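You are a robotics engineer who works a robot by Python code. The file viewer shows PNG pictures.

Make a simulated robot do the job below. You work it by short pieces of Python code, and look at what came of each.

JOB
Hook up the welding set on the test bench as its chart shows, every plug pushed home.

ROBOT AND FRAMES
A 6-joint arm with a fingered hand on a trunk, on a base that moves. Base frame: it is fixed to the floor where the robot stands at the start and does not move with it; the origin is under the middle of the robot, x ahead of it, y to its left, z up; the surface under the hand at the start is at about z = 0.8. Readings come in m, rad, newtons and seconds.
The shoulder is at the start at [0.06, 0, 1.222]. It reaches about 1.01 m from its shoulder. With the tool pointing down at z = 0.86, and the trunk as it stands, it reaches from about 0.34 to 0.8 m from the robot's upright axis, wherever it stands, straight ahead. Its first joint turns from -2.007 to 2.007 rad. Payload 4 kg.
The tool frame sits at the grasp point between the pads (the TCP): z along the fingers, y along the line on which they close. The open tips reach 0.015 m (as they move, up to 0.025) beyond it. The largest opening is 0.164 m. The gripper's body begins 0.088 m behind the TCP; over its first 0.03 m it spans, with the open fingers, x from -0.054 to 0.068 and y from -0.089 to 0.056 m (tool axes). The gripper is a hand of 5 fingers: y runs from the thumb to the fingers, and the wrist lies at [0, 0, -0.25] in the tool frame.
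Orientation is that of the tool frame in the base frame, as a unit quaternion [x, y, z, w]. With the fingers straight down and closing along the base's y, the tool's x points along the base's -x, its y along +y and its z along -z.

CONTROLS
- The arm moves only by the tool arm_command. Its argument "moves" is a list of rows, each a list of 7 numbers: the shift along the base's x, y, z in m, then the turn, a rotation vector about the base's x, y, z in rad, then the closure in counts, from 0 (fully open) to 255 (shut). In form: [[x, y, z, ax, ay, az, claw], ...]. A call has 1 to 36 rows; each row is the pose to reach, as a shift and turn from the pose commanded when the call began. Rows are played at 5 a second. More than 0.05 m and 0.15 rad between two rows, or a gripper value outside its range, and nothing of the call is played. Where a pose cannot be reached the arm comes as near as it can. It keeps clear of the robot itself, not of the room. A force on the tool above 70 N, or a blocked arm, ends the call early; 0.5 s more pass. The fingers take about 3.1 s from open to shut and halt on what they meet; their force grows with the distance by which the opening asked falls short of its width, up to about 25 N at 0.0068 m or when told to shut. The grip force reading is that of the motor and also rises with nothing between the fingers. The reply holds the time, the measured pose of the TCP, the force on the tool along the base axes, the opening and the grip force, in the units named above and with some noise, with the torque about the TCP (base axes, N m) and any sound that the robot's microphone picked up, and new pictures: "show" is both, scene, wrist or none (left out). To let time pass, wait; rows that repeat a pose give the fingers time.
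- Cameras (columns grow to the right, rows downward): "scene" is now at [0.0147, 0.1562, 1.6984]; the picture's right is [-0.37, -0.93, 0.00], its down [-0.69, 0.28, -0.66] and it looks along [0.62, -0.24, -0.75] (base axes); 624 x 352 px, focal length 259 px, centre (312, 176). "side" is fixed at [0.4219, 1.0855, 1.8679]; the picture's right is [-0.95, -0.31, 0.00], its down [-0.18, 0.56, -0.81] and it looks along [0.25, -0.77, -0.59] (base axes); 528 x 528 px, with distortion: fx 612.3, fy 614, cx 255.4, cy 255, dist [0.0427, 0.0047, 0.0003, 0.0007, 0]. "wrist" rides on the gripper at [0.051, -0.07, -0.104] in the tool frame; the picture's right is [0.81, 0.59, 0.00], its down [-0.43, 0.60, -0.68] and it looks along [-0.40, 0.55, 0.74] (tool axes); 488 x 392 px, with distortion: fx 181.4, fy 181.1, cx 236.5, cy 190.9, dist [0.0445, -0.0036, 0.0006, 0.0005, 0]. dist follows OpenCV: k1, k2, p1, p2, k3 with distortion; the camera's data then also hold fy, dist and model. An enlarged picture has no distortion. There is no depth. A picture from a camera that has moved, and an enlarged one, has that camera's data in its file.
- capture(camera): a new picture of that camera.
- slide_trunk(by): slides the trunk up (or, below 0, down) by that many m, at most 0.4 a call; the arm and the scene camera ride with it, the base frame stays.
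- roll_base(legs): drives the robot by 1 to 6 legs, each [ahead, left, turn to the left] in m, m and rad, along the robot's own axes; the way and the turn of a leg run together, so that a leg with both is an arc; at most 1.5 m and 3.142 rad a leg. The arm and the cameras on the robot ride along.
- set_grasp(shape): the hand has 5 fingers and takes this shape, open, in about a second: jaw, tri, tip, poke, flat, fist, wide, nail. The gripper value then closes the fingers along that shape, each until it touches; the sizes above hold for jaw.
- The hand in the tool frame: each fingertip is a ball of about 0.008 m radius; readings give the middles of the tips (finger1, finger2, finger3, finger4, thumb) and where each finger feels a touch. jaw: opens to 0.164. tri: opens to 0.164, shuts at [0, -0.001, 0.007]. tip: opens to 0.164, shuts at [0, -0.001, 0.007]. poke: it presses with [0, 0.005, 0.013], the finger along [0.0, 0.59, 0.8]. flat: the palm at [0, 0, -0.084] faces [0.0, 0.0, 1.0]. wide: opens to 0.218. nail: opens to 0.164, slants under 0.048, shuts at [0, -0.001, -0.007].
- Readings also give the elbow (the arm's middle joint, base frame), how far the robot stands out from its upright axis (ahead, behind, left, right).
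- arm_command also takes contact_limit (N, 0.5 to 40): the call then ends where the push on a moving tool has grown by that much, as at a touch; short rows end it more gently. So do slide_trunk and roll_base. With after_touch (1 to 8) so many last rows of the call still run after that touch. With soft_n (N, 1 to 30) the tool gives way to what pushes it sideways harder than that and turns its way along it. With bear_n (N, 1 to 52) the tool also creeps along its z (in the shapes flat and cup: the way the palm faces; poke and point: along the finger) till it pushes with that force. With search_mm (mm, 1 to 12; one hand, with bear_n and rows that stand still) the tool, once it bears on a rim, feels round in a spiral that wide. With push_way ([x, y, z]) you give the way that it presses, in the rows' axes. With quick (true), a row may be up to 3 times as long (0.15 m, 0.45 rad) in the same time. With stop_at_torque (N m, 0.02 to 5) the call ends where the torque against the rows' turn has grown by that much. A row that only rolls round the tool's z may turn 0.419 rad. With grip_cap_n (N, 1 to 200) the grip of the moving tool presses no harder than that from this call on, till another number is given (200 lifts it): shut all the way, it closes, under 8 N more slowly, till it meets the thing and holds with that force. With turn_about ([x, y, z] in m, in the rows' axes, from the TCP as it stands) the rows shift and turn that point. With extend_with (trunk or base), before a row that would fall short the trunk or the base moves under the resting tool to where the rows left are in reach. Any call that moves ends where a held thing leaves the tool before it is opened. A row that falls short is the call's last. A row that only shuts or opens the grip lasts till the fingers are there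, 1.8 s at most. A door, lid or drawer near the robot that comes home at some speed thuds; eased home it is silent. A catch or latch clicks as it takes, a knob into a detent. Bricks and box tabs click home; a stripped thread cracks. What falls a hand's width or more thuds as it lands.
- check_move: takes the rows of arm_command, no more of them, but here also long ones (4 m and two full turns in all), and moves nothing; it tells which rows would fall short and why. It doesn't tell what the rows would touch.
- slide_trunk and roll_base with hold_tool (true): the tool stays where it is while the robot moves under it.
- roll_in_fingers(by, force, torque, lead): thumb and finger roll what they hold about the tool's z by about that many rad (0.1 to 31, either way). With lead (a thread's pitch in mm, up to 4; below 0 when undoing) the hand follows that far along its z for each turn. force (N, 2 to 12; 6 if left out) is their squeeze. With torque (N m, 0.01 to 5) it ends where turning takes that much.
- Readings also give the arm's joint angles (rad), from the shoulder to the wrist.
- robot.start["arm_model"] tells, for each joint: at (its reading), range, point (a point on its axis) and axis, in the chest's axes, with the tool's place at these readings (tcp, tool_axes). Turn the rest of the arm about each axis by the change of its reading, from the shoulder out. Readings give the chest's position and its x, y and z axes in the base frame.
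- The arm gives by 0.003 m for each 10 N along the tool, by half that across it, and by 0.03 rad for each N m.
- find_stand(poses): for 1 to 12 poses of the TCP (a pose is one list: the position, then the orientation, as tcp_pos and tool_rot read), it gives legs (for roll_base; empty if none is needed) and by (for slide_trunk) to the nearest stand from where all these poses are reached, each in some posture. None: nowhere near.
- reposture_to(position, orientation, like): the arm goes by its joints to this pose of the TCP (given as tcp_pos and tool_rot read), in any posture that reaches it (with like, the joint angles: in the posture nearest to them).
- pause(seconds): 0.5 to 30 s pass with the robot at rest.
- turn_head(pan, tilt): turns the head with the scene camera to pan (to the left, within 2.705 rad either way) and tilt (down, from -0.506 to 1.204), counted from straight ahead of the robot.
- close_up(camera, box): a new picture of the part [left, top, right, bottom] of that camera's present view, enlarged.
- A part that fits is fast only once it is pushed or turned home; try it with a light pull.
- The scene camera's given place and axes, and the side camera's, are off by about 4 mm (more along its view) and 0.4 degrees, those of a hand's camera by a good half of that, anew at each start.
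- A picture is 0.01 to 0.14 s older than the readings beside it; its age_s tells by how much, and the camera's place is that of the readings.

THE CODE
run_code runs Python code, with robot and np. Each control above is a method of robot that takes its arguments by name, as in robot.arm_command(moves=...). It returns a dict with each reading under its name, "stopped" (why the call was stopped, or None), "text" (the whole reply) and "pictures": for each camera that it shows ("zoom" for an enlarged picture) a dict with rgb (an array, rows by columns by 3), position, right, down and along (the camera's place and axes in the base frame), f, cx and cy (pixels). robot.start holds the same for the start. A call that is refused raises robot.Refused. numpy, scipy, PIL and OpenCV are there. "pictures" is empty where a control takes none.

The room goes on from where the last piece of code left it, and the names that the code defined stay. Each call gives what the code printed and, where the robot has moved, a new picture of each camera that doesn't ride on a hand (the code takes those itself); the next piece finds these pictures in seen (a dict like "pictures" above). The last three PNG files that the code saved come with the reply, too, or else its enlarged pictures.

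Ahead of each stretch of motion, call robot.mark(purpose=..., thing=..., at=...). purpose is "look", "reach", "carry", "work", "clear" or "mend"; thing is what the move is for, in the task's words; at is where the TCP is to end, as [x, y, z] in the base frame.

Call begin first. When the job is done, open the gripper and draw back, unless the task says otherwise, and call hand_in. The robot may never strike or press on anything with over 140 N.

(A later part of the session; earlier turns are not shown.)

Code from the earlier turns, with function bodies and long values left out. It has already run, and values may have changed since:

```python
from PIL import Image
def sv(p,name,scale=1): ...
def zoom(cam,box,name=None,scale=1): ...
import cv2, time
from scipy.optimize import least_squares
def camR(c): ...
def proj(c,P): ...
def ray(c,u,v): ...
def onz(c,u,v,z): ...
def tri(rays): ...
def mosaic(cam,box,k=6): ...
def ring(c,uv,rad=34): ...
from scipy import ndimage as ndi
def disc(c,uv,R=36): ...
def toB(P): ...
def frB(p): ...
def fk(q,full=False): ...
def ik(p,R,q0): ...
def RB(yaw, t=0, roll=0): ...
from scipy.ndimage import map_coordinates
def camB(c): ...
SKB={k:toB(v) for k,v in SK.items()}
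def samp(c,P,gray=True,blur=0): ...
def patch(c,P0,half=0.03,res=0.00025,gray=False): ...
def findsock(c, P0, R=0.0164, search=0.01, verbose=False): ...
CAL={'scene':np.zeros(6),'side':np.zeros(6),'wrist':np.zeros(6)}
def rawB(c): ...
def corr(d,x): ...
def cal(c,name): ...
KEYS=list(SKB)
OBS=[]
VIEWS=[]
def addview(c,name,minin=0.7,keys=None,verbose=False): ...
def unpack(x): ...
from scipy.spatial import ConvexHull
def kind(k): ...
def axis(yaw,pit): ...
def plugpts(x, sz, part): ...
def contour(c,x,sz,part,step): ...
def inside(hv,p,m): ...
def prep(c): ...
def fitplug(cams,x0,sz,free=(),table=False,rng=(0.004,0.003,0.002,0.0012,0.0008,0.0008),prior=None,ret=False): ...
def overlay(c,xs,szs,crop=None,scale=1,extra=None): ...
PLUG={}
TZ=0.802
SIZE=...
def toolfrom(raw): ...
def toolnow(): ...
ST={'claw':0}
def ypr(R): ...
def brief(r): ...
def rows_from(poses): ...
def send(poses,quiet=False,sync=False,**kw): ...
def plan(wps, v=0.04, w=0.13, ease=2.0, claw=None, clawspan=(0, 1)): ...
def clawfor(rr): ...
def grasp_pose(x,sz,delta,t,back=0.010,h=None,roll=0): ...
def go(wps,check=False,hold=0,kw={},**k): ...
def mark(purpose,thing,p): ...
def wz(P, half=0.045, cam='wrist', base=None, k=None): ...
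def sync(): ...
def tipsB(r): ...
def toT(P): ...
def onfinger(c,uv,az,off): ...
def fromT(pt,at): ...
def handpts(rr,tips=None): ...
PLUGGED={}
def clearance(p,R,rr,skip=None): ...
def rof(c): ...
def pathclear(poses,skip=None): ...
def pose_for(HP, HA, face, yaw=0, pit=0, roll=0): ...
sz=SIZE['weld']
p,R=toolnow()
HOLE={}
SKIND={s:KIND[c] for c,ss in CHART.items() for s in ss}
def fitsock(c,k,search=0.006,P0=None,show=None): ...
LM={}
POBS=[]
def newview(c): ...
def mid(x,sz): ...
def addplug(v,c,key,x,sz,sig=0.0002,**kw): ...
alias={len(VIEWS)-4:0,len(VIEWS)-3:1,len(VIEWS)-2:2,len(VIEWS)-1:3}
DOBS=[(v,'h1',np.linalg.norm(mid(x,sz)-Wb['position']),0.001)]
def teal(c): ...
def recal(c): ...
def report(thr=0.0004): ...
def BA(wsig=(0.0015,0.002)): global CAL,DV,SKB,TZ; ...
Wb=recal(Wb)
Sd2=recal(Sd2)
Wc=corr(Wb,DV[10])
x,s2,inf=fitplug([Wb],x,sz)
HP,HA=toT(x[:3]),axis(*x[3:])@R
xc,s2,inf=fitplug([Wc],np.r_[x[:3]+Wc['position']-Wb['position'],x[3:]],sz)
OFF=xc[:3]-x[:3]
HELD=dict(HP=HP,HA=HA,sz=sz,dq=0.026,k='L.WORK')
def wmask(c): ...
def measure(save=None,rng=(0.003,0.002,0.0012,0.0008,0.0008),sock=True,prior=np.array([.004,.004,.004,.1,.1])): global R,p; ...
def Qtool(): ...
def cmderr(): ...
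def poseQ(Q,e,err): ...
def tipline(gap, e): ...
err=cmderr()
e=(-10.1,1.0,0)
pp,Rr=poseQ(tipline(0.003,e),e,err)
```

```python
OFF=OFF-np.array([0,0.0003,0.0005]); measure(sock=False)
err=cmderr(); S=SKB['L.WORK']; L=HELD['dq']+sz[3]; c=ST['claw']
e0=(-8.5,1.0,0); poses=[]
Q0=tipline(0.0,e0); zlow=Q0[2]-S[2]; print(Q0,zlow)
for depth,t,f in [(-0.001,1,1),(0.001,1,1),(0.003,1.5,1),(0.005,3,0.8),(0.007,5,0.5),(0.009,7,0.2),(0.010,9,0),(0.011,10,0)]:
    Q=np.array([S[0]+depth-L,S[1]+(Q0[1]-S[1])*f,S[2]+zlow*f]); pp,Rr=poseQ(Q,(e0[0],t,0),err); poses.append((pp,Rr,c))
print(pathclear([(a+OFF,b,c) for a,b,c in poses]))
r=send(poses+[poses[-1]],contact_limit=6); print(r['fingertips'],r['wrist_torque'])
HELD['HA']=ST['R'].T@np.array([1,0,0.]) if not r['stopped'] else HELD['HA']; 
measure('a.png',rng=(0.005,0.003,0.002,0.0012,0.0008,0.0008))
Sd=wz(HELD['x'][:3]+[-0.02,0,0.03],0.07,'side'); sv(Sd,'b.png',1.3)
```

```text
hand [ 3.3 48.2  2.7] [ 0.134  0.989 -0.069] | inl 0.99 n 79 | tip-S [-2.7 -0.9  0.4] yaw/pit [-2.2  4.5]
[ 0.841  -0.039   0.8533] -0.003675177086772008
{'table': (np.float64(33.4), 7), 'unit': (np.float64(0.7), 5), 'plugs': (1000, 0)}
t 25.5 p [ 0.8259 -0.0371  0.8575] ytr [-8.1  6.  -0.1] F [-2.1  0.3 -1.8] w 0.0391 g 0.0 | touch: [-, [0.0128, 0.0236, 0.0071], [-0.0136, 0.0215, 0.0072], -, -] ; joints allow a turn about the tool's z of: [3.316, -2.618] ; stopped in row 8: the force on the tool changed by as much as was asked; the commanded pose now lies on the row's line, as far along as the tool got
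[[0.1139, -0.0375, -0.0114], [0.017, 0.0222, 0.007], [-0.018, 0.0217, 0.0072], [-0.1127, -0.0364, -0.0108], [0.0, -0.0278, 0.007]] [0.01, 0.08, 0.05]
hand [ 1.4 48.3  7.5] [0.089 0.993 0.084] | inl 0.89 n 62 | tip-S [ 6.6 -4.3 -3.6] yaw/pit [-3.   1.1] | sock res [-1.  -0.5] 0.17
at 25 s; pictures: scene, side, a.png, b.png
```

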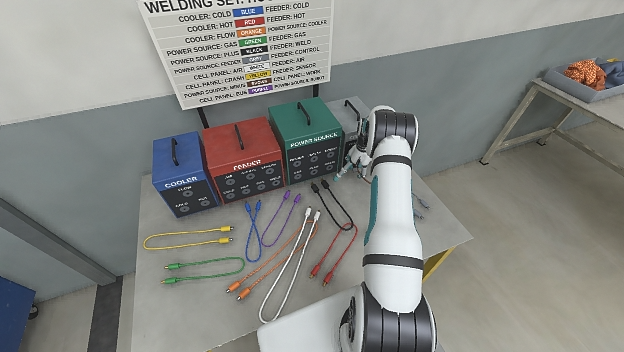

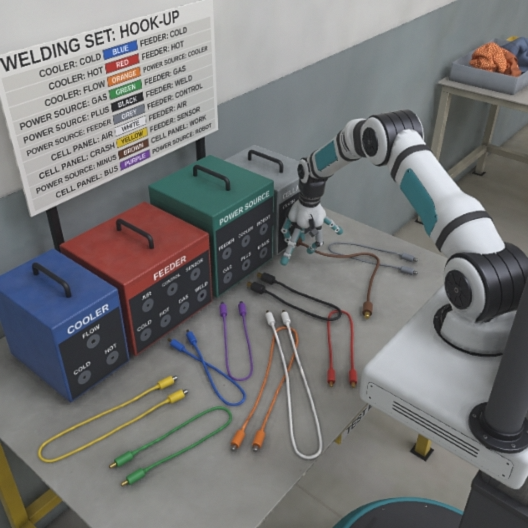

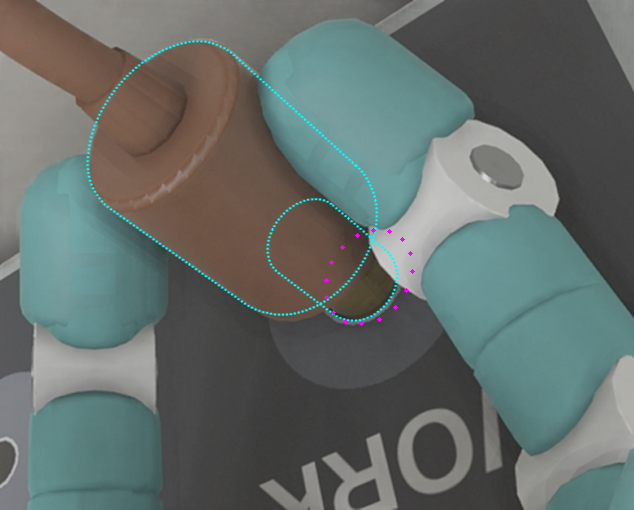

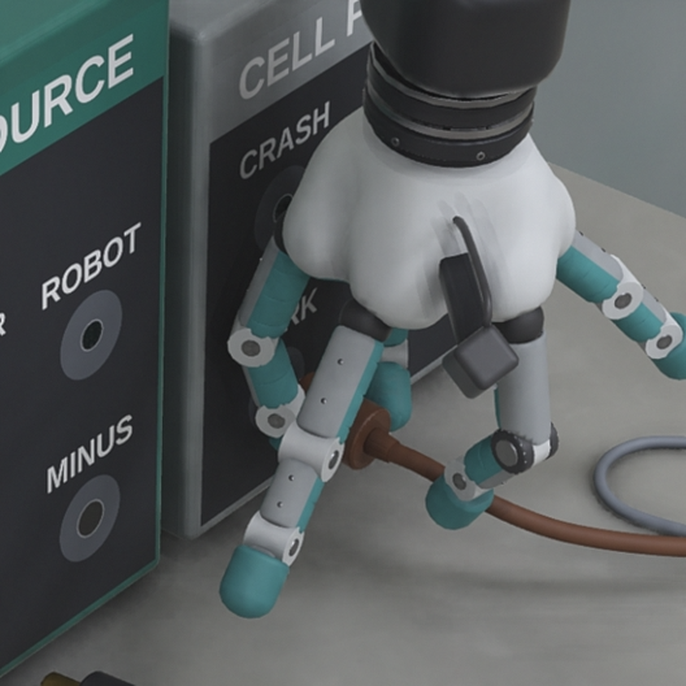

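```python
def panelmask(c,k,off):
    # pixels in and round the hole: edges there are not the pin's outline
    a=np.linspace(0,2*np.pi,40,endpoint=False); ex=SKB[k]-off+np.stack([0*a,np.cos(a),np.sin(a)],1)*(HOLE[SKIND[k]]+0.0012)
    m=np.zeros(c['rgb'].shape[:2],np.uint8); cv2.fillPoly(m,[np.round(proj(c,ex)).astype(np.int32)],1); return m>0
def measure_in(save=None,depth=None):
    global p,R
    w=robot.capture(camera='wrist')['pictures']['wrist']; p,R=toolfrom(rawB(w)); sz=HELD['sz'].copy(); S=SKB[HELD['k']]-OFF
    Q=p+R@HELD['Qt']; a=S+[0.004,0,0]-Q; a/=np.linalg.norm(a)
    x=np.r_[Q+a*HELD['dq'],np.arctan2(a[1],a[0]),np.arcsin(a[2])]; sz[3]=0.002
    c=wz(x[:3]+a*0.002,0.036,base=w); c['mask']=wmask(c)
    x,_,inf=fitplug([c],x,sz,rng=(0.004,0.003,0.002,0.0012,0.0008,0.0008),prior=np.array([.002,.002,.002,.06,.06])); a=axis(*x[3:])
    HELD['HP'],HELD['HA']=toT(x[:3]),a@R; HELD['x']=np.r_[x[:3]+OFF,x[3:]]; HELD['c']=c
    gap=S[0]-x[0]; 
    print('hand %s %s | inl %.2f n %d | face gap %.1f, axis at panel %s yaw/pit %s'%(np.round(HELD['HP']*1000,1),np.round(HELD['HA'],3),inf['inl'],inf['n'],gap*1000,np.round((x[:3]+a*gap-S)[1:]*1000,1),np.round(np.degrees(x[3:]),1)))
    if save:
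        an=np.linspace(0,2*np.pi,24,endpoint=False); ex=S+np.stack([0*an,np.cos(an),np.sin(an)],1)*0.017
        c2=dict(c); c2['rgb']=(255*(c['rgb']/255.)**0.7).astype(np.uint8)
        Image.fromarray(overlay(c2,[x],[sz],scale=1.3,extra=ex)).save(save)
    return gap
HELD['Qt']=np.array([3.3,48.2,2.7])/1000-np.array([0.134,0.989,-0.069])*0.026
measure_in('a.png'); print(p,ypr(R))
```

```text
hand [ 3.4 47.6  4.7] [ 0.159  0.987 -0.005] | inl 0.97 n 67 | face gap 10.7, axis at panel [-1.  -0.1] yaw/pit [1.1 6.1]
[ 0.8257 -0.0382  0.8562] [-8.055   5.9446 -0.1269]
at 25 s; pictures: a.png
```

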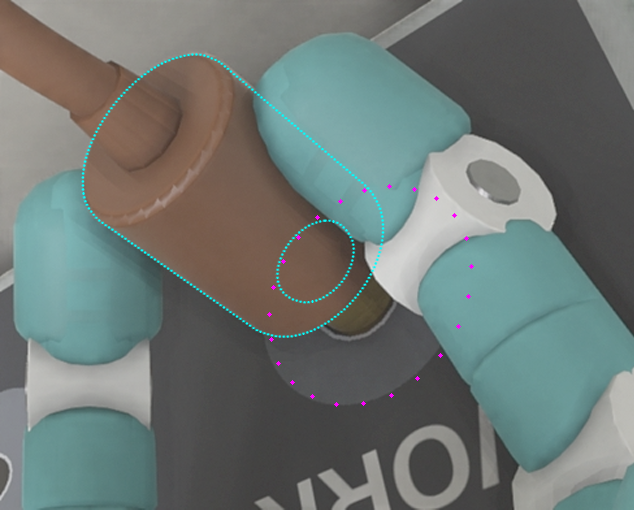

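```python
sync(); HELD['Qt']=Qtool(); err=cmderr(); x=HELD['x']; Q0=x[:3]-axis(*x[3:])*HELD['dq']; e0=ypr(ST['R']); print(Q0-S,e0,err)
Q1=np.array([Q0[0]+0.001,S[1],S[2]+0.0003]); poses=[]
for a in (0.25,0.5,0.75,1,1):
    pp,Rr=poseQ(Q0+(Q1-Q0)*a,(e0[0],e0[1]+(11-e0[1])*a,e0[2]),err); poses.append((pp,Rr,c))
r=send(poses,contact_limit=12); print(r['fingertips'],r['wrist_torque'])
measure_in('a.png'); print(p,ypr(R),ST['p'])
```

```text
[-0.0365 -0.0018 -0.004 ] [-8.055   5.9446 -0.1269] [-0.0006  0.0007 -0.0007]
t 27.0 p [ 0.8244 -0.0363  0.8569] ytr [-8.1 10.6 -0.2] F [-3.  -1.6 -5.4] w 0.0395 g 0.0 | touch: [-, [0.0132, 0.0233, 0.0066], [-0.0126, 0.021, 0.0067], -, -] ; joints allow a turn about the tool's z of: [3.491, -2.443]
[[0.1139, -0.0375, -0.0114], [0.0173, 0.0224, 0.0076], [-0.018, 0.0217, 0.0072], [-0.1127, -0.0364, -0.0108], [0.0, -0.0278, 0.007]] [0.13, 0.22, -0.06]
hand [ 2.7 46.9  7.9] [0.122 0.984 0.131] | inl 0.94 n 67 | face gap 11.4, axis at panel [-0.2 -0.1] yaw/pit [-1.1  2.9]
[ 0.8253 -0.0362  0.8561] [-8.1141 10.6077 -0.3437] [ 0.8265 -0.0364  0.8585]
at 27 s; pictures: scene, side, a.png
```

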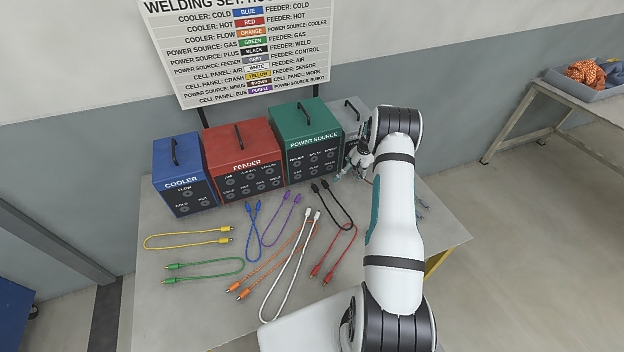

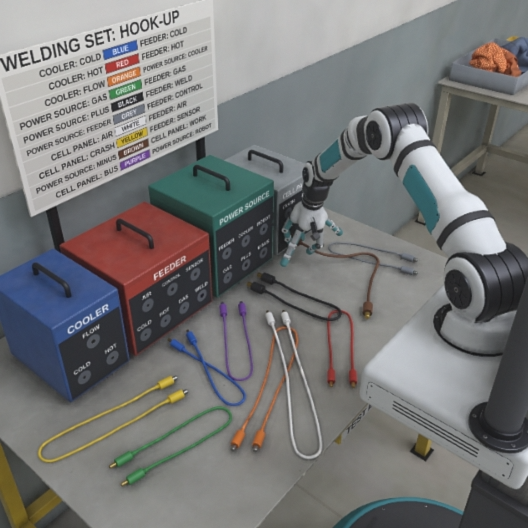

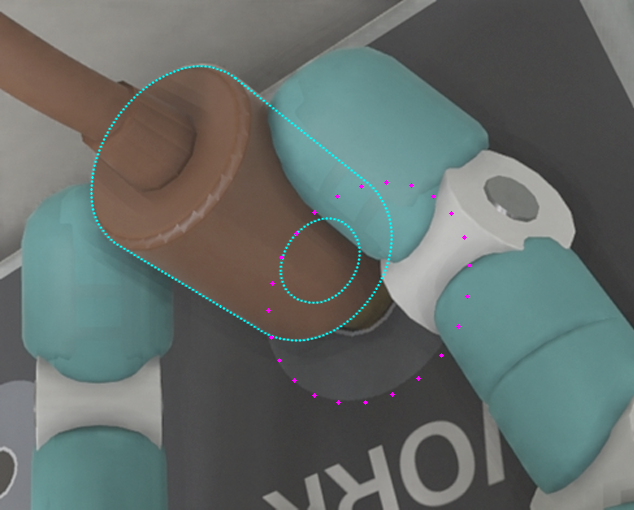

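```python
HELD['Qt']=Qtool(); x=HELD['x']; Q0=x[:3]-axis(*x[3:])*HELD['dq']; err=np.array([-0.0006,0.0005,-0.0008]); print(Q0-S,cmderr())
poses=[]
for gap,t,dz in [(0.0105,12,0.0005),(0.009,13,0.001),(0.007,13,0.0008),(0.005,12.5,0.0003),(0.003,12,0),(0.001,12,0),(-0.001,12,0),(-0.002,12,0),(-0.002,12,0)]:
    pp,Rr=poseQ(S+[-gap-HELD['dq'],0,dz],(-7.5,t,0),err); poses.append((pp,Rr,c))
r=send(poses,contact_limit=18); print(r['fingertips'],r['wrist_torque'])
measure_in('a.png'); print(p,ypr(R),ST['p'])
Sd=wz(HELD['x'][:3]+[-0.02,0,0.03],0.07,'side'); sv(Sd,'b.png',1.3)
```

```text
[-0.0374  0.0005 -0.002 ] [-0.0019  0.0008 -0.0032]
t 29.3 p [ 0.834  -0.0369  0.8569] ytr [-7.6 12.2 -0. ] F [-11.4   0.8  -3.5] w 0.0388 g 0.1 | touch: [-, [0.0116, 0.0198, 0.0056], [-0.0139, 0.0177, 0.0066], -, -] ; joints allow a turn about the tool's z of: [3.491, -2.443]
[[0.1139, -0.0375, -0.0114], [0.0162, 0.0201, 0.0058], [-0.019, 0.019, 0.006], [-0.1127, -0.0364, -0.0108], [0.0, -0.0278, 0.007]] [0.04, 0.08, 0.06]
hand [ 1.3 42.9  7.7] [0.091 0.975 0.204] | inl 0.91 n 66 | face gap 6.6, axis at panel [ 0.1 -0.1] yaw/pit [-2.3  0.5]
[ 0.8342 -0.0354  0.8559] [-7.5878 12.3215 -0.0324] [ 0.8386 -0.0368  0.8577]
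at 29 s; pictures: scene, side, a.png, b.png
```

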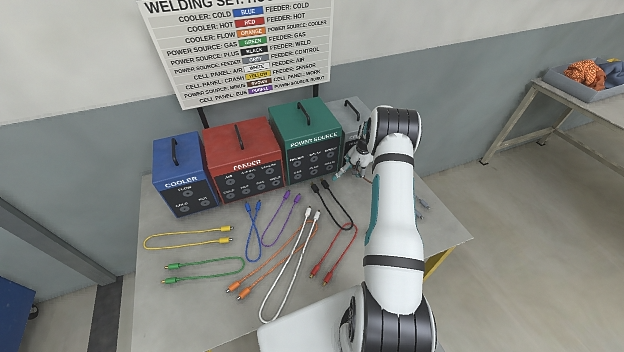

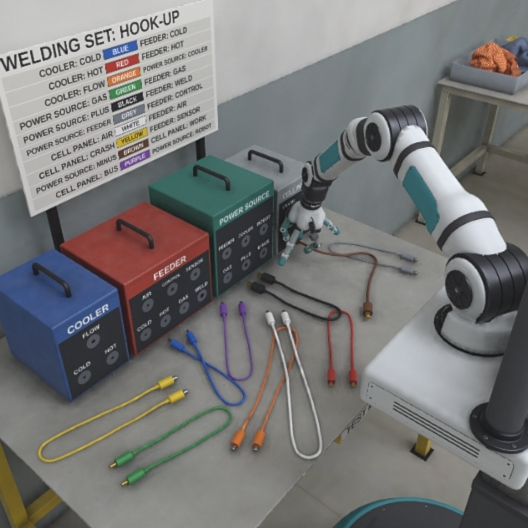

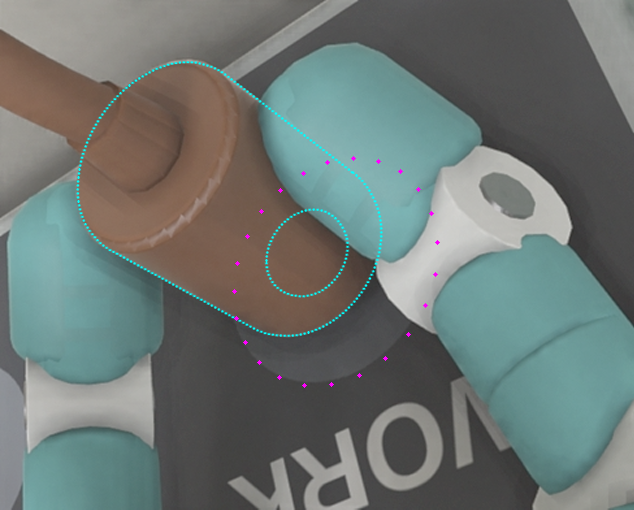

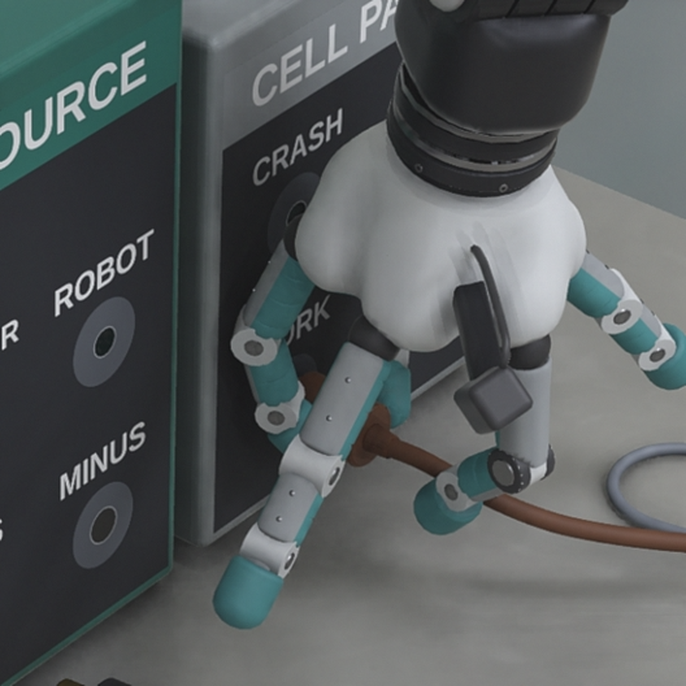

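```python
def pushrel(steps,**kw):
    # steps: (dn, dl, dz, dt) of the pinch point from the commanded pose, cumulative
    Q=ST['p']+ST['R']@HELD['Qt']; e=ypr(ST['R']); poses=[]
    for dn,dl,dz,dt in steps:
        Rr=RB(e[0],e[1]+dt,e[2]); poses.append((Q+[dn,dl,dz]-Rr@HELD['Qt'],Rr,ST['claw']))
    return send(poses,**kw)
HELD['Qt']=Qtool()
r=pushrel([(0.0015,0,-0.0003,1),(0.003,0,-0.0005,2),(0.0045,0,-0.0005,3),(0.0045,0,-0.0005,3),(0.0045,0,-0.0005,3)],contact_limit=14); print(r['fingertips'],r['wrist_torque'])
measure_in('a.png'); print(p,ypr(R),ST['p'])
```

```text
t 30.8 p [ 0.8354 -0.0368  0.856 ] ytr [-7.4 14.7 -0.1] F [-17.   -0.7  -1. ] w 0.0397 g 0.1 | mean force: [-15.51, 6.14, -2.48] ; touch: [-, [0.0121, 0.0191, 0.0057], [-0.015, 0.0181, 0.0059], -, -] ; joints allow a turn about the tool's z of: [3.491, -2.443]
[[0.1139, -0.0375, -0.0114], [0.0154, 0.019, 0.0061], [-0.0191, 0.0179, 0.0061], [-0.1127, -0.0364, -0.0108], [0.0004, -0.0273, 0.0063]] [0.01, 0.04, 0.01]
hand [ 1.6 41.2  8.2] [0.1   0.965 0.242] | inl 0.98 n 64 | face gap 6.4, axis at panel [0.6 0.2] yaw/pit [-1.8  0.6]
[ 0.8361 -0.0356  0.8553] [-7.4759 14.6946 -0.0463] [ 0.8432 -0.0368  0.8563]
at 31 s; pictures: scene, side, a.png
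```

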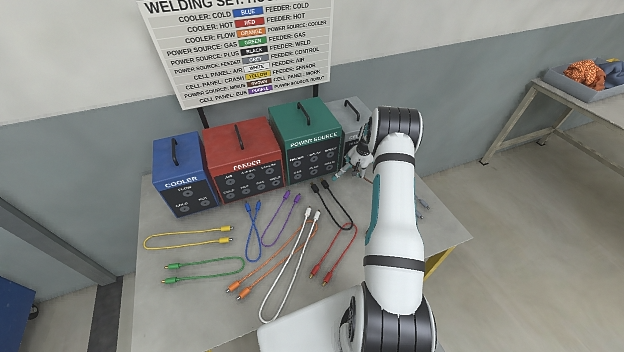

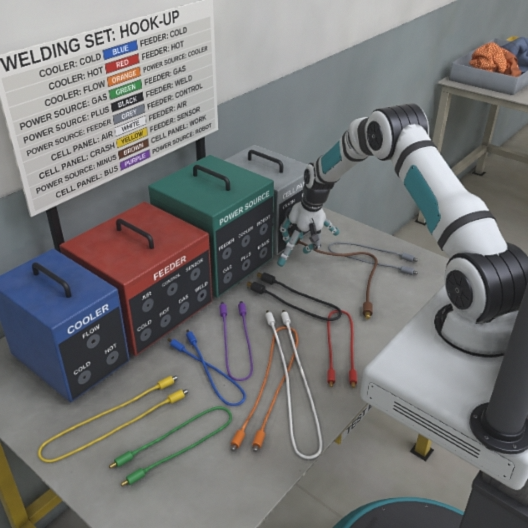

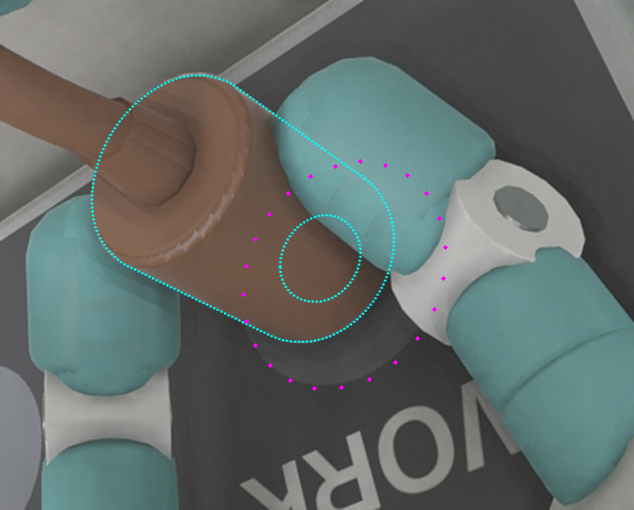

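```python
HELD['Qt']=Qtool()
for i in range(3):
    r=pushrel([(0.002,0,0,0.5),(0.004,0,0,1),(0.004,0,0,1)],contact_limit=14); print(r['fingertips'][1:3],r['wrist_torque'])
    g=measure_in('a.png'); HELD['Qt']=Qtool()
    if g<0.002 or 'click' in r['text'] or r['stopped'] or -toB(r['wrist_force'])[0]>30: break
```

```text
t 31.9 p [ 0.8378 -0.0353  0.855 ] ytr [-7.1 16.3  0. ] F [-24.8   0.2  -2.4] w 0.0372 g 0.1 | touch: [-, [0.0119, 0.0194, 0.0066], [-0.0138, 0.019, 0.0067], -, -] ; joints allow a turn about the tool's z of: [3.491, -2.443]
[[0.0154, 0.019, 0.0061], [-0.0184, 0.0192, 0.0065]] [-0.17, -0.2, 0.32]
hand [ 1.6 40.7  8.3] [0.117 0.964 0.24 ] | inl 0.92 n 65 | face gap 5.9, axis at panel [-0.8  0.8] yaw/pit [-0.4  2.2]
t 33.0 p [ 0.8389 -0.0371  0.8523] ytr [-7.  17.8 -0.1] F [-30.1  -1.2  -2.1] w 0.0415 g 0.1 | touch: [-, [0.0119, 0.0195, 0.0061], [-0.0137, 0.0192, 0.0061], -, -] ; joints allow a turn about the tool's z of: [3.491, -2.443] ; heard: snap
[[0.0172, 0.0202, 0.0056], [-0.018, 0.0201, 0.0061]] [-0.33, -0.52, 0.34]
hand [ 1.9 40.8  8.6] [0.109 0.954 0.278] | inl 0.95 n 65 | face gap 3.4, axis at panel [ 1.7 -0.2] yaw/pit [-0.7  1.6]
at 33 s; pictures: scene, side, a.png
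```

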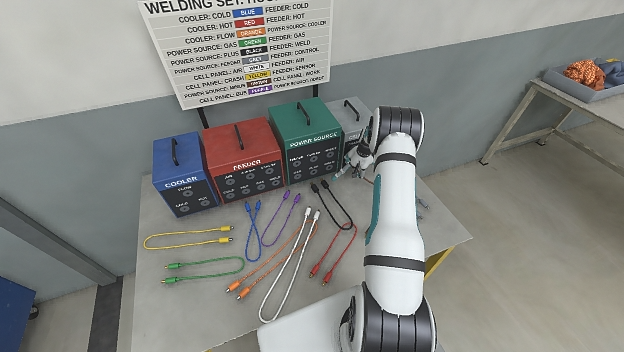

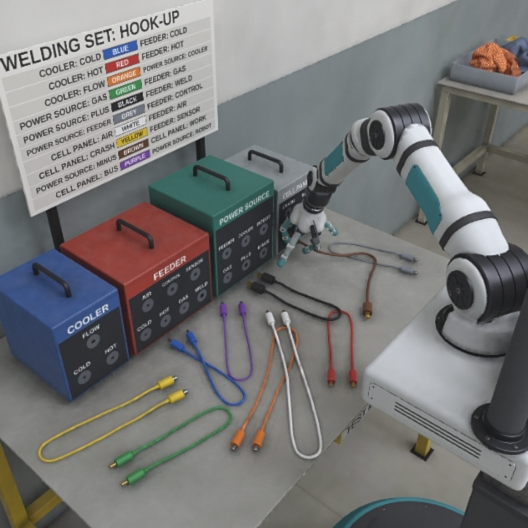

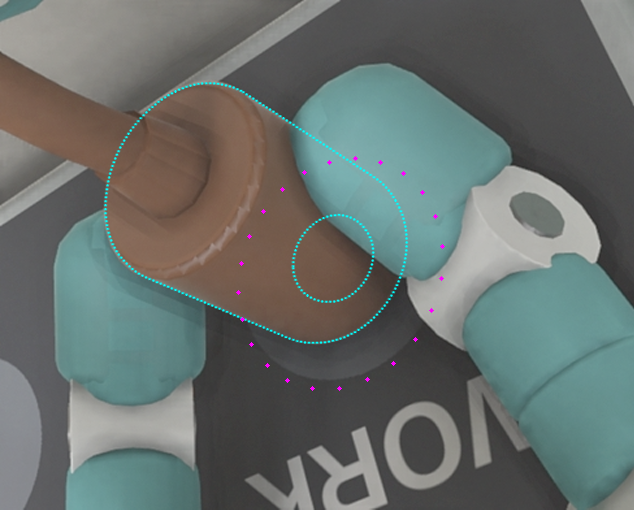

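```python
print(p,ST['p'])
r=pushrel([(-0.005,0,0,0),(-0.010,0,0,-0.3),(-0.014,0,0,-0.5),(-0.017,0,0,-0.5),(-0.017,0,0,-0.5),(-0.017,0,0,-0.5)]); print(r['fingertips'][1:3],r['wrist_torque'])
g=measure_in('a.png')
for k in('L.CRASH','L.BUS','L.AIR','P.ROBOT','P.MINUS'):
    zc=wz(SKB[k],0.025,'side'); o=fitsock(zc,k); print(k,None if o is None else (np.round((o[0]-SKB[k])*1000,2),round(o[1],2)))
Sd=wz(HELD['x'][:3]+[-0.02,0,0.03],0.07,'side'); sv(Sd,'b.png',1.3)
```

```text
[ 0.8393 -0.0354  0.8531] [ 0.8513 -0.0368  0.8557]
t 34.7 p [ 0.8318 -0.0352  0.8547] ytr [-7.7 16.6 -0.2] F [-5.4 -2.  -3.5] w 0.041 g 0.1 | mean force: [-8.75, 1.44, -2.71] ; touch: [-, [0.0139, 0.0321, 0.009], [-0.0121, 0.0277, 0.0083], -, -] ; joints allow a turn about the tool's z of: [3.491, -2.443]
[[0.0185, 0.0317, 0.0091], [-0.0177, 0.0289, 0.0078]] [0.07, 0.11, 0.01]
hand [ 5.4 45.6  7.8] [0.182 0.962 0.205] | inl 0.88 n 66 | face gap 6.7, axis at panel [4.5 3.3] yaw/pit [3.  4.4]
L.CRASH (array([ 0.  , -0.41, -0.34]), np.float64(0.68))
L.BUS (array([0.  , 0.31, 0.35]), np.float64(0.26))
L.AIR (array([0.  , 0.2 , 0.98]), np.float64(0.28))
P.ROBOT (array([ 0.  , -0.31, -0.24]), np.float64(0.6))
P.MINUS (array([ 0.  , -0.14, -0.11]), np.float64(0.81))
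at 35 s; pictures: scene, side, a.png, b.png
```

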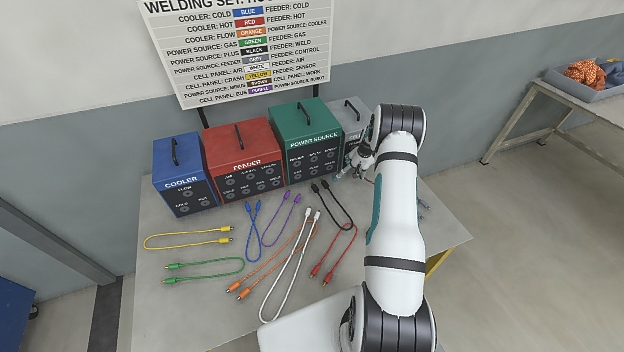

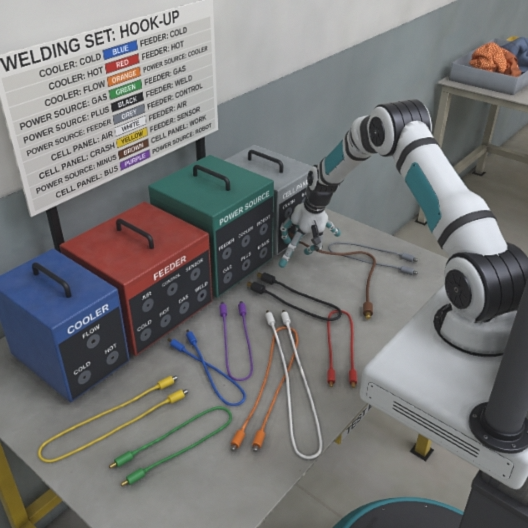

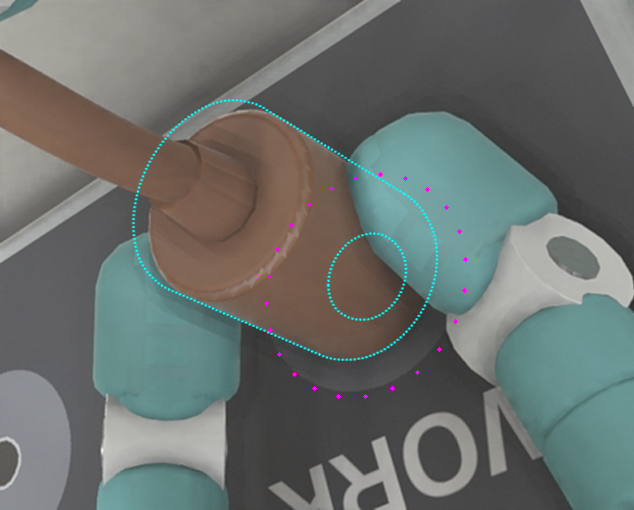

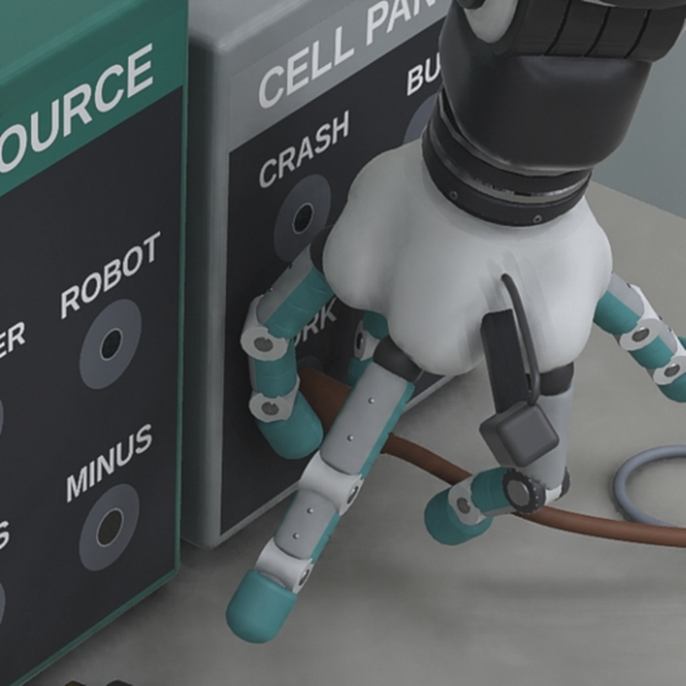

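```python
def seat(k,sz,save=None,cams=('wrist',),gap0=0.001):
    # fit a plug that sits in socket k; returns the gap of its face to the panel
    S=SKB[k].copy(); cl=[]
    for nm in cams:
        c=wz(S-[0.015,0,0],0.036,nm); c['mask']=wmask(c)
        o=fitsock(c,k,search=0.004)
        if nm=='wrist': c['position']=c['position']+OFF
        cl.append(c)
    s2=sz.copy(); s2[3]=0.002; best=None
    for g in(0.0,0.003,0.006):
        x,_,inf=fitplug(cl,np.r_[S-[g,0,0],0,0],s2,rng=(0.002,0.0012,0.0008,0.0008),prior=np.array([.004,.001,.001,.02,.02]))
        if best is None or inf['inl']*inf['n']>best[0]: best=(inf['inl']*inf['n'],x,inf)
    _,x,inf=best; print(k,'face-S',np.round((x[:3]-S)*1000,1),np.round(np.degrees(x[3:]),1),'inl %.2f n %d'%(inf['inl'],inf['n']))
    if save:
        an=np.linspace(0,2*np.pi,24,endpoint=False); ex=S+np.stack([0*an,np.cos(an),np.sin(an)],1)*0.017; ims=[]
        for c in cl:
            c2=dict(c); c2['rgb']=(255*(c['rgb']/255.)**0.7).astype(np.uint8); sc=1.2 if c['name']=='wrist' else 2.5
            ims.append(overlay(c2,[x],[s2],scale=sc,extra=ex,crop=220))
        Image.fromarray(np.hstack(ims)).save(save)
    return x
r=pushrel([(-0.003,0,0,0),(-0.006,0,0,0),(-0.008,0,0,0),(-0.008,0,0,0),(-0.008,0,0,0),(-0.008,0,0,0)]); print(r['fingertips'][1:3],r['wrist_torque'])
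seat('L.WORK',sz,'a.png')
```

```text
t 36.4 p [ 0.8301 -0.0364  0.8569] ytr [-7.6 17.  -0.3] F [12.9 -1.4 -5.5] w 0.0392 g 0.1 | mean force: [10.9, -6.08, -4.71] ; touch: [-, [0.0137, 0.0264, 0.0085], [-0.0119, 0.0251, 0.0068], -, -] ; joints allow a turn about the tool's z of: [3.491, -2.443]
[[0.0171, 0.0268, 0.0077], [-0.0169, 0.0251, 0.0078]] [0.08, 0.15, 0.06]
L.WORK face-S [-10.3   2.   -0.9] [ 2.3 -3.3] inl 0.82 n 44
at 38 s; pictures: scene, side, a.png
```

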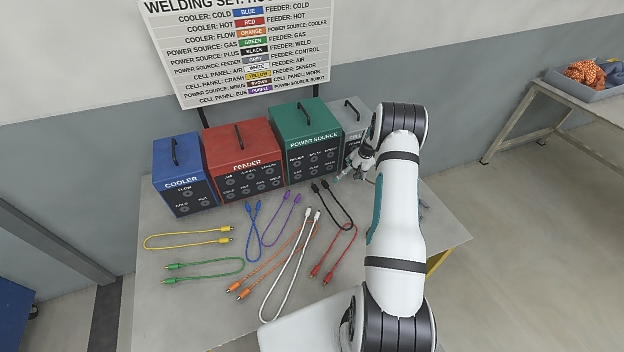

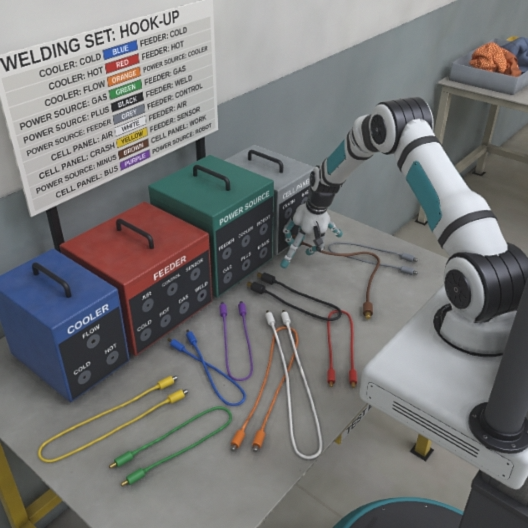

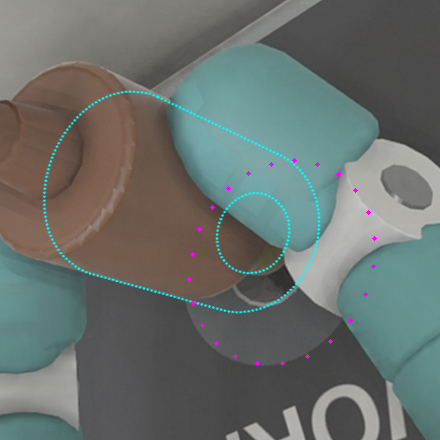

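```python
w=robot.capture(camera='wrist')['pictures']['wrist']; p,R=toolfrom(rawB(w)); print(p,ypr(R),ST['p'])
HELD['HP']=np.array([0.001,0.040,0.008]); HELD['HA']=np.array([0.11,0.95,0.29]); HELD['HA']/=np.linalg.norm(HELD['HA'])
measure('a.png',rng=(0.005,0.003,0.002,0.0012,0.0008,0.0008))
Sd=wz(HELD['x'][:3]+[-0.02,0,0.02],0.05,'side'); Image.fromarray(overlay(Sd,[HELD['x']],[sz],scale=1.3)).save('b.png')
```

```text
[ 0.8246 -0.0353  0.8549] [-7.6572 16.7509 -0.2074] [ 0.8262 -0.0368  0.8559]
hand [ 5.8 39.9  9.2] [0.204 0.936 0.288] | inl 0.94 n 63 | tip-S [-1.8  6.4 -0.2] yaw/pit [ 4.1 -0.4] | sock res [-0.3 -1.8] 0.22
at 38 s; pictures: a.png, b.png
```

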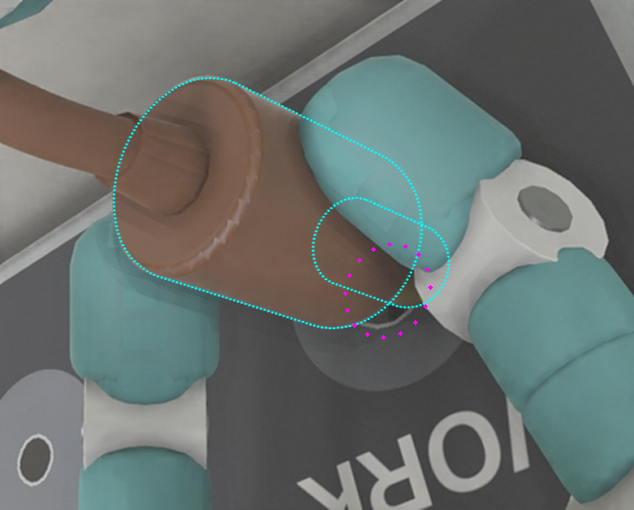

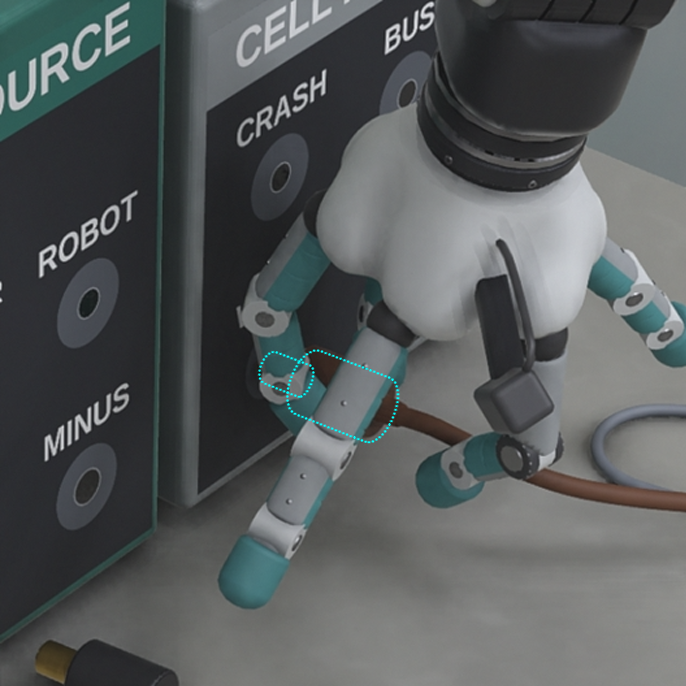

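```python
def sockedges(c,k,P0,search=0.005):
    res=0.0002; half=0.017+search+0.003; rh=HOLE[SKIND[k]]
    im=patch(c,P0,half,res); ok=~np.isnan(im[...,0])
    if ok.mean()<0.3: return None
    im=cv2.GaussianBlur(np.nan_to_num(im).astype(np.float32),(0,0),1.2); g=im.mean(2)
    sat=np.maximum(np.abs(im[...,0]-im[...,1]),np.abs(im[...,2]-im[...,1]-0.08*g))/(g+10)
    neutral=ok&(sat<0.13)
    if neutral.sum()<500: return None
    base=np.percentile(g[neutral],30); bright=ndi.binary_opening(g>base*2.3,iterations=4)
    bad=~ok|bright|ndi.binary_opening(sat>=0.13,iterations=2)
    if 'pmask' in c:
        gg=np.arange(-half,half+1e-9,res); Y,Zz=np.meshgrid(-gg,-gg); uv=proj(c,np.stack([np.full_like(Y,P0[0]),P0[1]+Y,P0[2]+Zz],-1).reshape(-1,3))
        bad|=map_coordinates(c['pmask'].astype(np.uint8),[uv[:,1],uv[:,0]],order=0).reshape(Y.shape)>0
    good=ndi.binary_erosion(~bad,iterations=4,border_value=1)
    lg=np.log(g+8); lb=cv2.GaussianBlur(lg,(0,0),1.5); gx=cv2.Sobel(lb,cv2.CV_32F,1,0)/8; gy=cv2.Sobel(lb,cv2.CV_32F,0,1)/8
    m=np.hypot(gx,gy); w=good/(m+0.012); n=int(0.017/res)+6; yy,xx=np.mgrid[-n:n+1,-n:n+1]; rr=np.hypot(xx,yy)+1e-6
    G=lambda r0,s=2: np.exp(-0.5*((rr-r0/res)/s)**2)
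    kk=G(0.017)+1.0*(G(rh+0.0005,1.5)-G(rh-0.0005,1.5))
    sc=cv2.filter2D((gx*w).astype(np.float32),-1,(-xx/rr*kk).astype(np.float32))+cv2.filter2D((gy*w).astype(np.float32),-1,(-yy/rr*kk).astype(np.float32))
    c0=g.shape[0]//2; s=int(search/res); sub=sc[c0-s:c0+s+1,c0-s:c0+s+1]; iy,ix=np.unravel_index(sub.argmax(),sub.shape); cx,cy=c0+ix-s,c0+iy-s
    a=np.linspace(0,2*np.pi,90,endpoint=False); dr=np.arange(-6,6.01,0.25)
    for it in range(2):
        rows=[]
        for r0,typ in((0.01705/res,0),(rh/res,1)):
            X=cx+np.outer(np.cos(a),r0+dr); Y=cy+np.outer(np.sin(a),r0+dr); pr=map_coordinates(lg,[Y,X],order=1,mode='nearest'); gd=map_coordinates(good.astype(float),[Y,X],order=0).min(1)>0.5
            sco=-ndi.gaussian_filter1d(pr,4+typ,axis=1,order=1+typ,mode='nearest'); j=sco.argmax(1); st=sco.max(1)
            if gd.sum()<3: continue
            v=gd&(j>2)&(j<len(dr)-3)&(st>0.4*np.median(st[gd]))&(st>(0.004 if typ==0 else 0.0005))
            rows+=[(np.cos(a[i]),np.sin(a[i]),typ,dr[j[i]],X[i,j[i]],Y[i,j[i]]) for i in np.where(v)[0]]
        if len(rows)<14: return None
        A=np.array(rows); f=lambda y:A[:,3]-A[:,0]*y[0]-A[:,1]*y[1]-A[:,2]*y[2]
        so=least_squares(lambda y:np.r_[f(y),y[2]*1.0],[0,0,0.],loss='cauchy',f_scale=0.7); cx+=so.x[0]; cy+=so.x[1]
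    inl=np.abs(f(so.x))<1.3
    if inl.sum()<14 or inl.mean()<0.6: return None
    A=A[inl]; P=np.stack([np.full(len(A),P0[0]),P0[1]-(A[:,4]-c0)*res,P0[2]-(A[:,5]-c0)*res],1)
    return P-c['position'],A[:,2]
def plugmask(c,xs,szs,grow=0.0012):
    m=np.zeros(c['rgb'].shape[:2],np.uint8)
    for x,sz in zip(xs,szs):
        if (x[:3]-c['position'])@camR(c)[2]<0.06: continue
        for part in('body','pin','tail'):
            uv=proj(c,plugpts(x,np.array(sz)+[grow,grow,grow,grow],part)); cv2.fillConvexPoly(m,np.round(np.clip(uv[ConvexHull(uv).vertices],-1e4,1e4)).astype(np.int32),1)
    return m>0
REG=[]
def reg(w,held=None,prior=0.0015,keys=None):
    global OFF
    wr=cal(w,'wrist'); E={}
    for k in keys or KEYS:
        q=(SKB[k]-OFF-wr['position'])@camR(wr).T
        if q[2]<0.04 or np.linalg.norm(q)>0.30: continue
        u=proj(wr,SKB[k]-OFF)[0]
        if not(0<u[0]<488 and 0<u[1]<305): continue
        c=wz(SKB[k]-OFF,0.027,base=w)
        xs=[np.r_[SKB[j]-OFF,0,0] for j in PLUGGED]; szs=[SIZE[SKIND[j]]*[1,1,1,0] for j in PLUGGED]
        if held is not None: xs.append(held); szs.append(HELD['sz'])
        c['pmask']=plugmask(c,xs,szs)
        o=sockedges(c,k,SKB[k]-OFF)
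        if o is not None: E[k]=o
    if not E: print('no sockets seen'); return
    def rs(y,k):
        D,typ=E[k]; o=wr['position']+y[:3]; P=o+D*((SKB[k][0]-o[0])/D[:,:1]); return np.linalg.norm(P-SKB[k],axis=1)-np.where(typ==0,0.01705,HOLE[SKIND[k]]+y[3])
    def f(y): return np.concatenate([rs(y,k)/0.0004 for k in E]+[(y[:3]-OFF)/prior,[y[3]/0.00015]])
    so=least_squares(f,np.r_[OFF,0],x_scale=0.001,loss='soft_l1'); sd=np.sqrt(np.diag(np.linalg.inv(so.jac.T@so.jac)))
    OFF=so.x[:3].copy(); REG.append((toolfrom(wr['raw']),OFF.copy(),sd[:3]))
    print('OFF',np.round(OFF*1000,1),'sd',np.round(sd[:3]*1000,1),{k:(len(E[k][1]),round(float(np.sqrt(np.mean(rs(so.x,k)**2))*1000),2)) for k in E})
def look(save=None,rng=(0.003,0.002,0.0012,0.0008,0.0008),doreg=True):
    measure(None,rng=rng,sock=False); x=HELD['x'].copy(); x[:3]-=OFF
    if doreg: reg(HELD['w'],x)
    HELD['x']=np.r_[x[:3]+OFF,x[3:]]; tip=HELD['x'][:3]+axis(*x[3:])*HELD['sz'][3]; print('   -> tip-S',np.round((tip-SKB[HELD['k']])*1000,1))
    if save:
        a=np.linspace(0,2*np.pi,20,endpoint=False); cir=np.stack([0*a,np.cos(a),np.sin(a)],1); S=SKB[HELD['k']]-OFF
        c2=dict(HELD['c']); c2['rgb']=(255*(c2['rgb']/255.)**0.7).astype(np.uint8)
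        Image.fromarray(overlay(c2,[x],[HELD['sz']],scale=1.2,extra=np.r_[S+cir*HOLE[SKIND[HELD['k']]],S+cir*0.017])).save(save)
look('a.png')
```

```text
hand [ 5.9 39.9  9.1] [0.205 0.936 0.288] | inl 0.97 n 61 | tip-S [-1.8  6.5 -0.1] yaw/pit [ 4.1 -0.4]
OFF [-0.2  0.8  0.9] sd [0.1 0.1 0.1] {'L.CRASH': (41, 0.05), 'L.WORK': (28, 0.05), 'L.AIR': (151, 0.07)}
   -> tip-S [-1.4  6.6  1.5]
at 38 s; pictures: a.png
```

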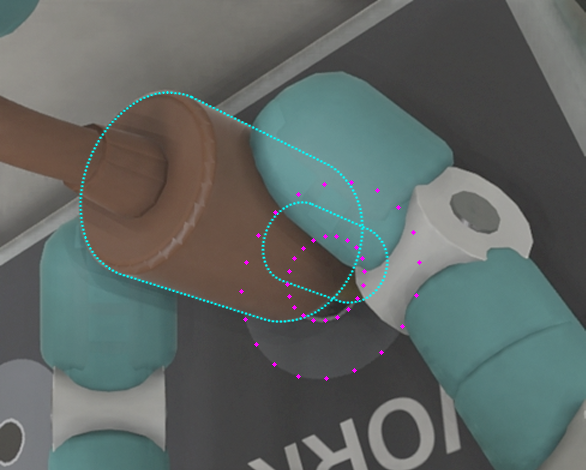

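```python
mark('mend','brown lead, first plug into CELL PANEL: WORK',[0.84,-0.038,0.855])
HELD['dq']=0.018; err=cmderr(); e=(-9.5,17,0); print(err,RB(*e)@HELD['HA'])
pp,Rr=poseQ(tipline(0.003,e),e,err)
r=go([((ST['p']+pp)/2-[0.002,0,0],(-8.5,17,0)),(pp,e)],v=0.004,ease=1,hold=1); print(r['fingertips'][1:3])
look('a.png')
```

```text
[-0.0019  0.0022  0.    ] [ 0.9992  0.0402 -0.0014]
t 39.5 p [ 0.822  -0.0398  0.8549] ytr [-9.5 17.3 -0.3] F [-3.9 -1.  -0.3] w 0.0401 g 0.1 | touch: [-, [0.014, 0.0208, 0.0059], [-0.012, 0.025, 0.0072], -, -] ; joints allow a turn about the tool's z of: [3.491, -2.443]
[[0.0189, 0.0194, 0.0063], [-0.0166, 0.0276, 0.0074]]
hand [ 9.2 41.4  9. ] [0.364 0.89  0.274] | inl 0.99 n 69 | tip-S [-1.9  5.2  2.4] yaw/pit [11.8  0.1]
OFF [ 0.6  0.6 -0.6] sd [0.1 0.1 0.1] {'P.MINUS': (29, 0.3), 'L.CRASH': (18, 0.1), 'L.WORK': (19, 0.08), 'L.AIR': (136, 0.08)}
   -> tip-S [-1.2  5.1  0.9]
at 39 s; pictures: scene, side, a.png
```

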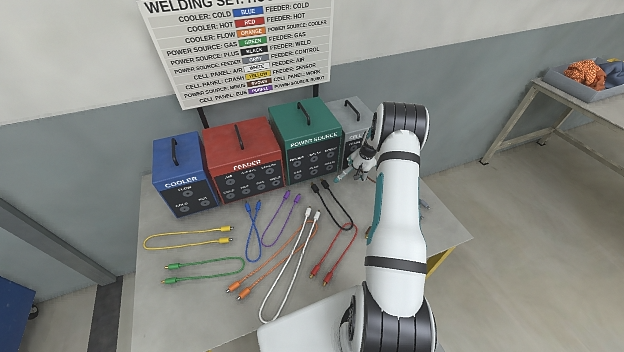

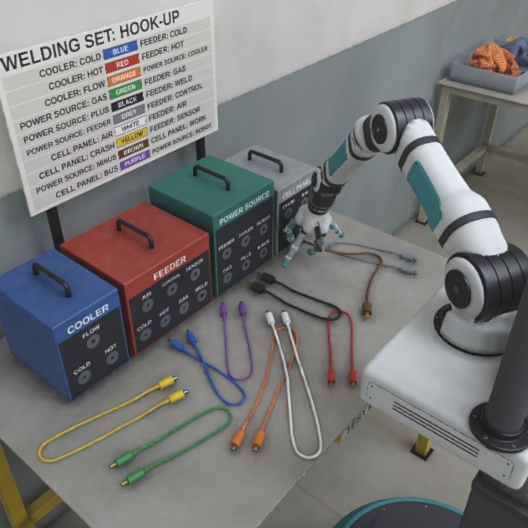

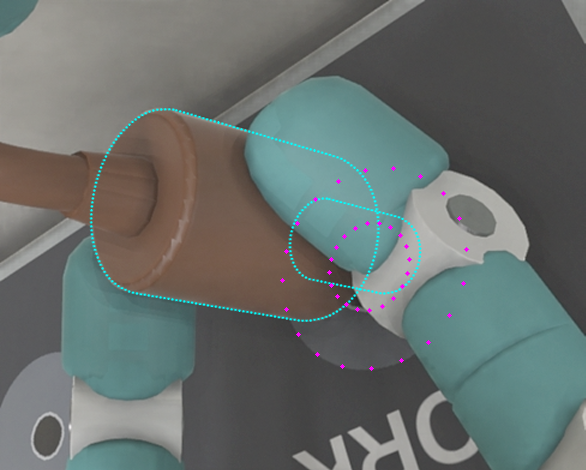

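```python
r=go([(ST['p']+[-0.007,-0.001,-0.0005],(-9.5,17,0))],v=0.004,ease=1,hold=3); print(r['fingertips'][1:3])
look('a.png',rng=(0.006,0.004,0.003,0.002,0.0012,0.0008,0.0008))
```

```text
t 41.1 p [ 0.8162 -0.0417  0.854 ] ytr [-9.3 17.4 -0.3] F [-0.6  0.3 -1.7] w 0.0405 g 0.0 | mean force: [-0.05, 0.05, -0.61] ; touch: [-, [0.0113, 0.027, 0.0075], [-0.0141, 0.0217, 0.0068], -, -] ; joints allow a turn about the tool's z of: [3.491, -2.443]
[[0.0157, 0.0266, 0.0082], [-0.0194, 0.0227, 0.0072]]
hand [ 0.4 44.3  6.6] [0.029 0.98  0.197] | inl 0.62 n 58 | tip-S [-5.7 -9.5  4.3] yaw/pit [-7.8  5.9]
OFF [-0.5 -0.3 -0.1] sd [0.1 0.1 0.1] {'P.MINUS': (30, 0.08), 'L.AIR': (26, 0.08)}
   -> tip-S [ -6.8 -10.4   4.8]
at 41 s; pictures: scene, side, a.png
```

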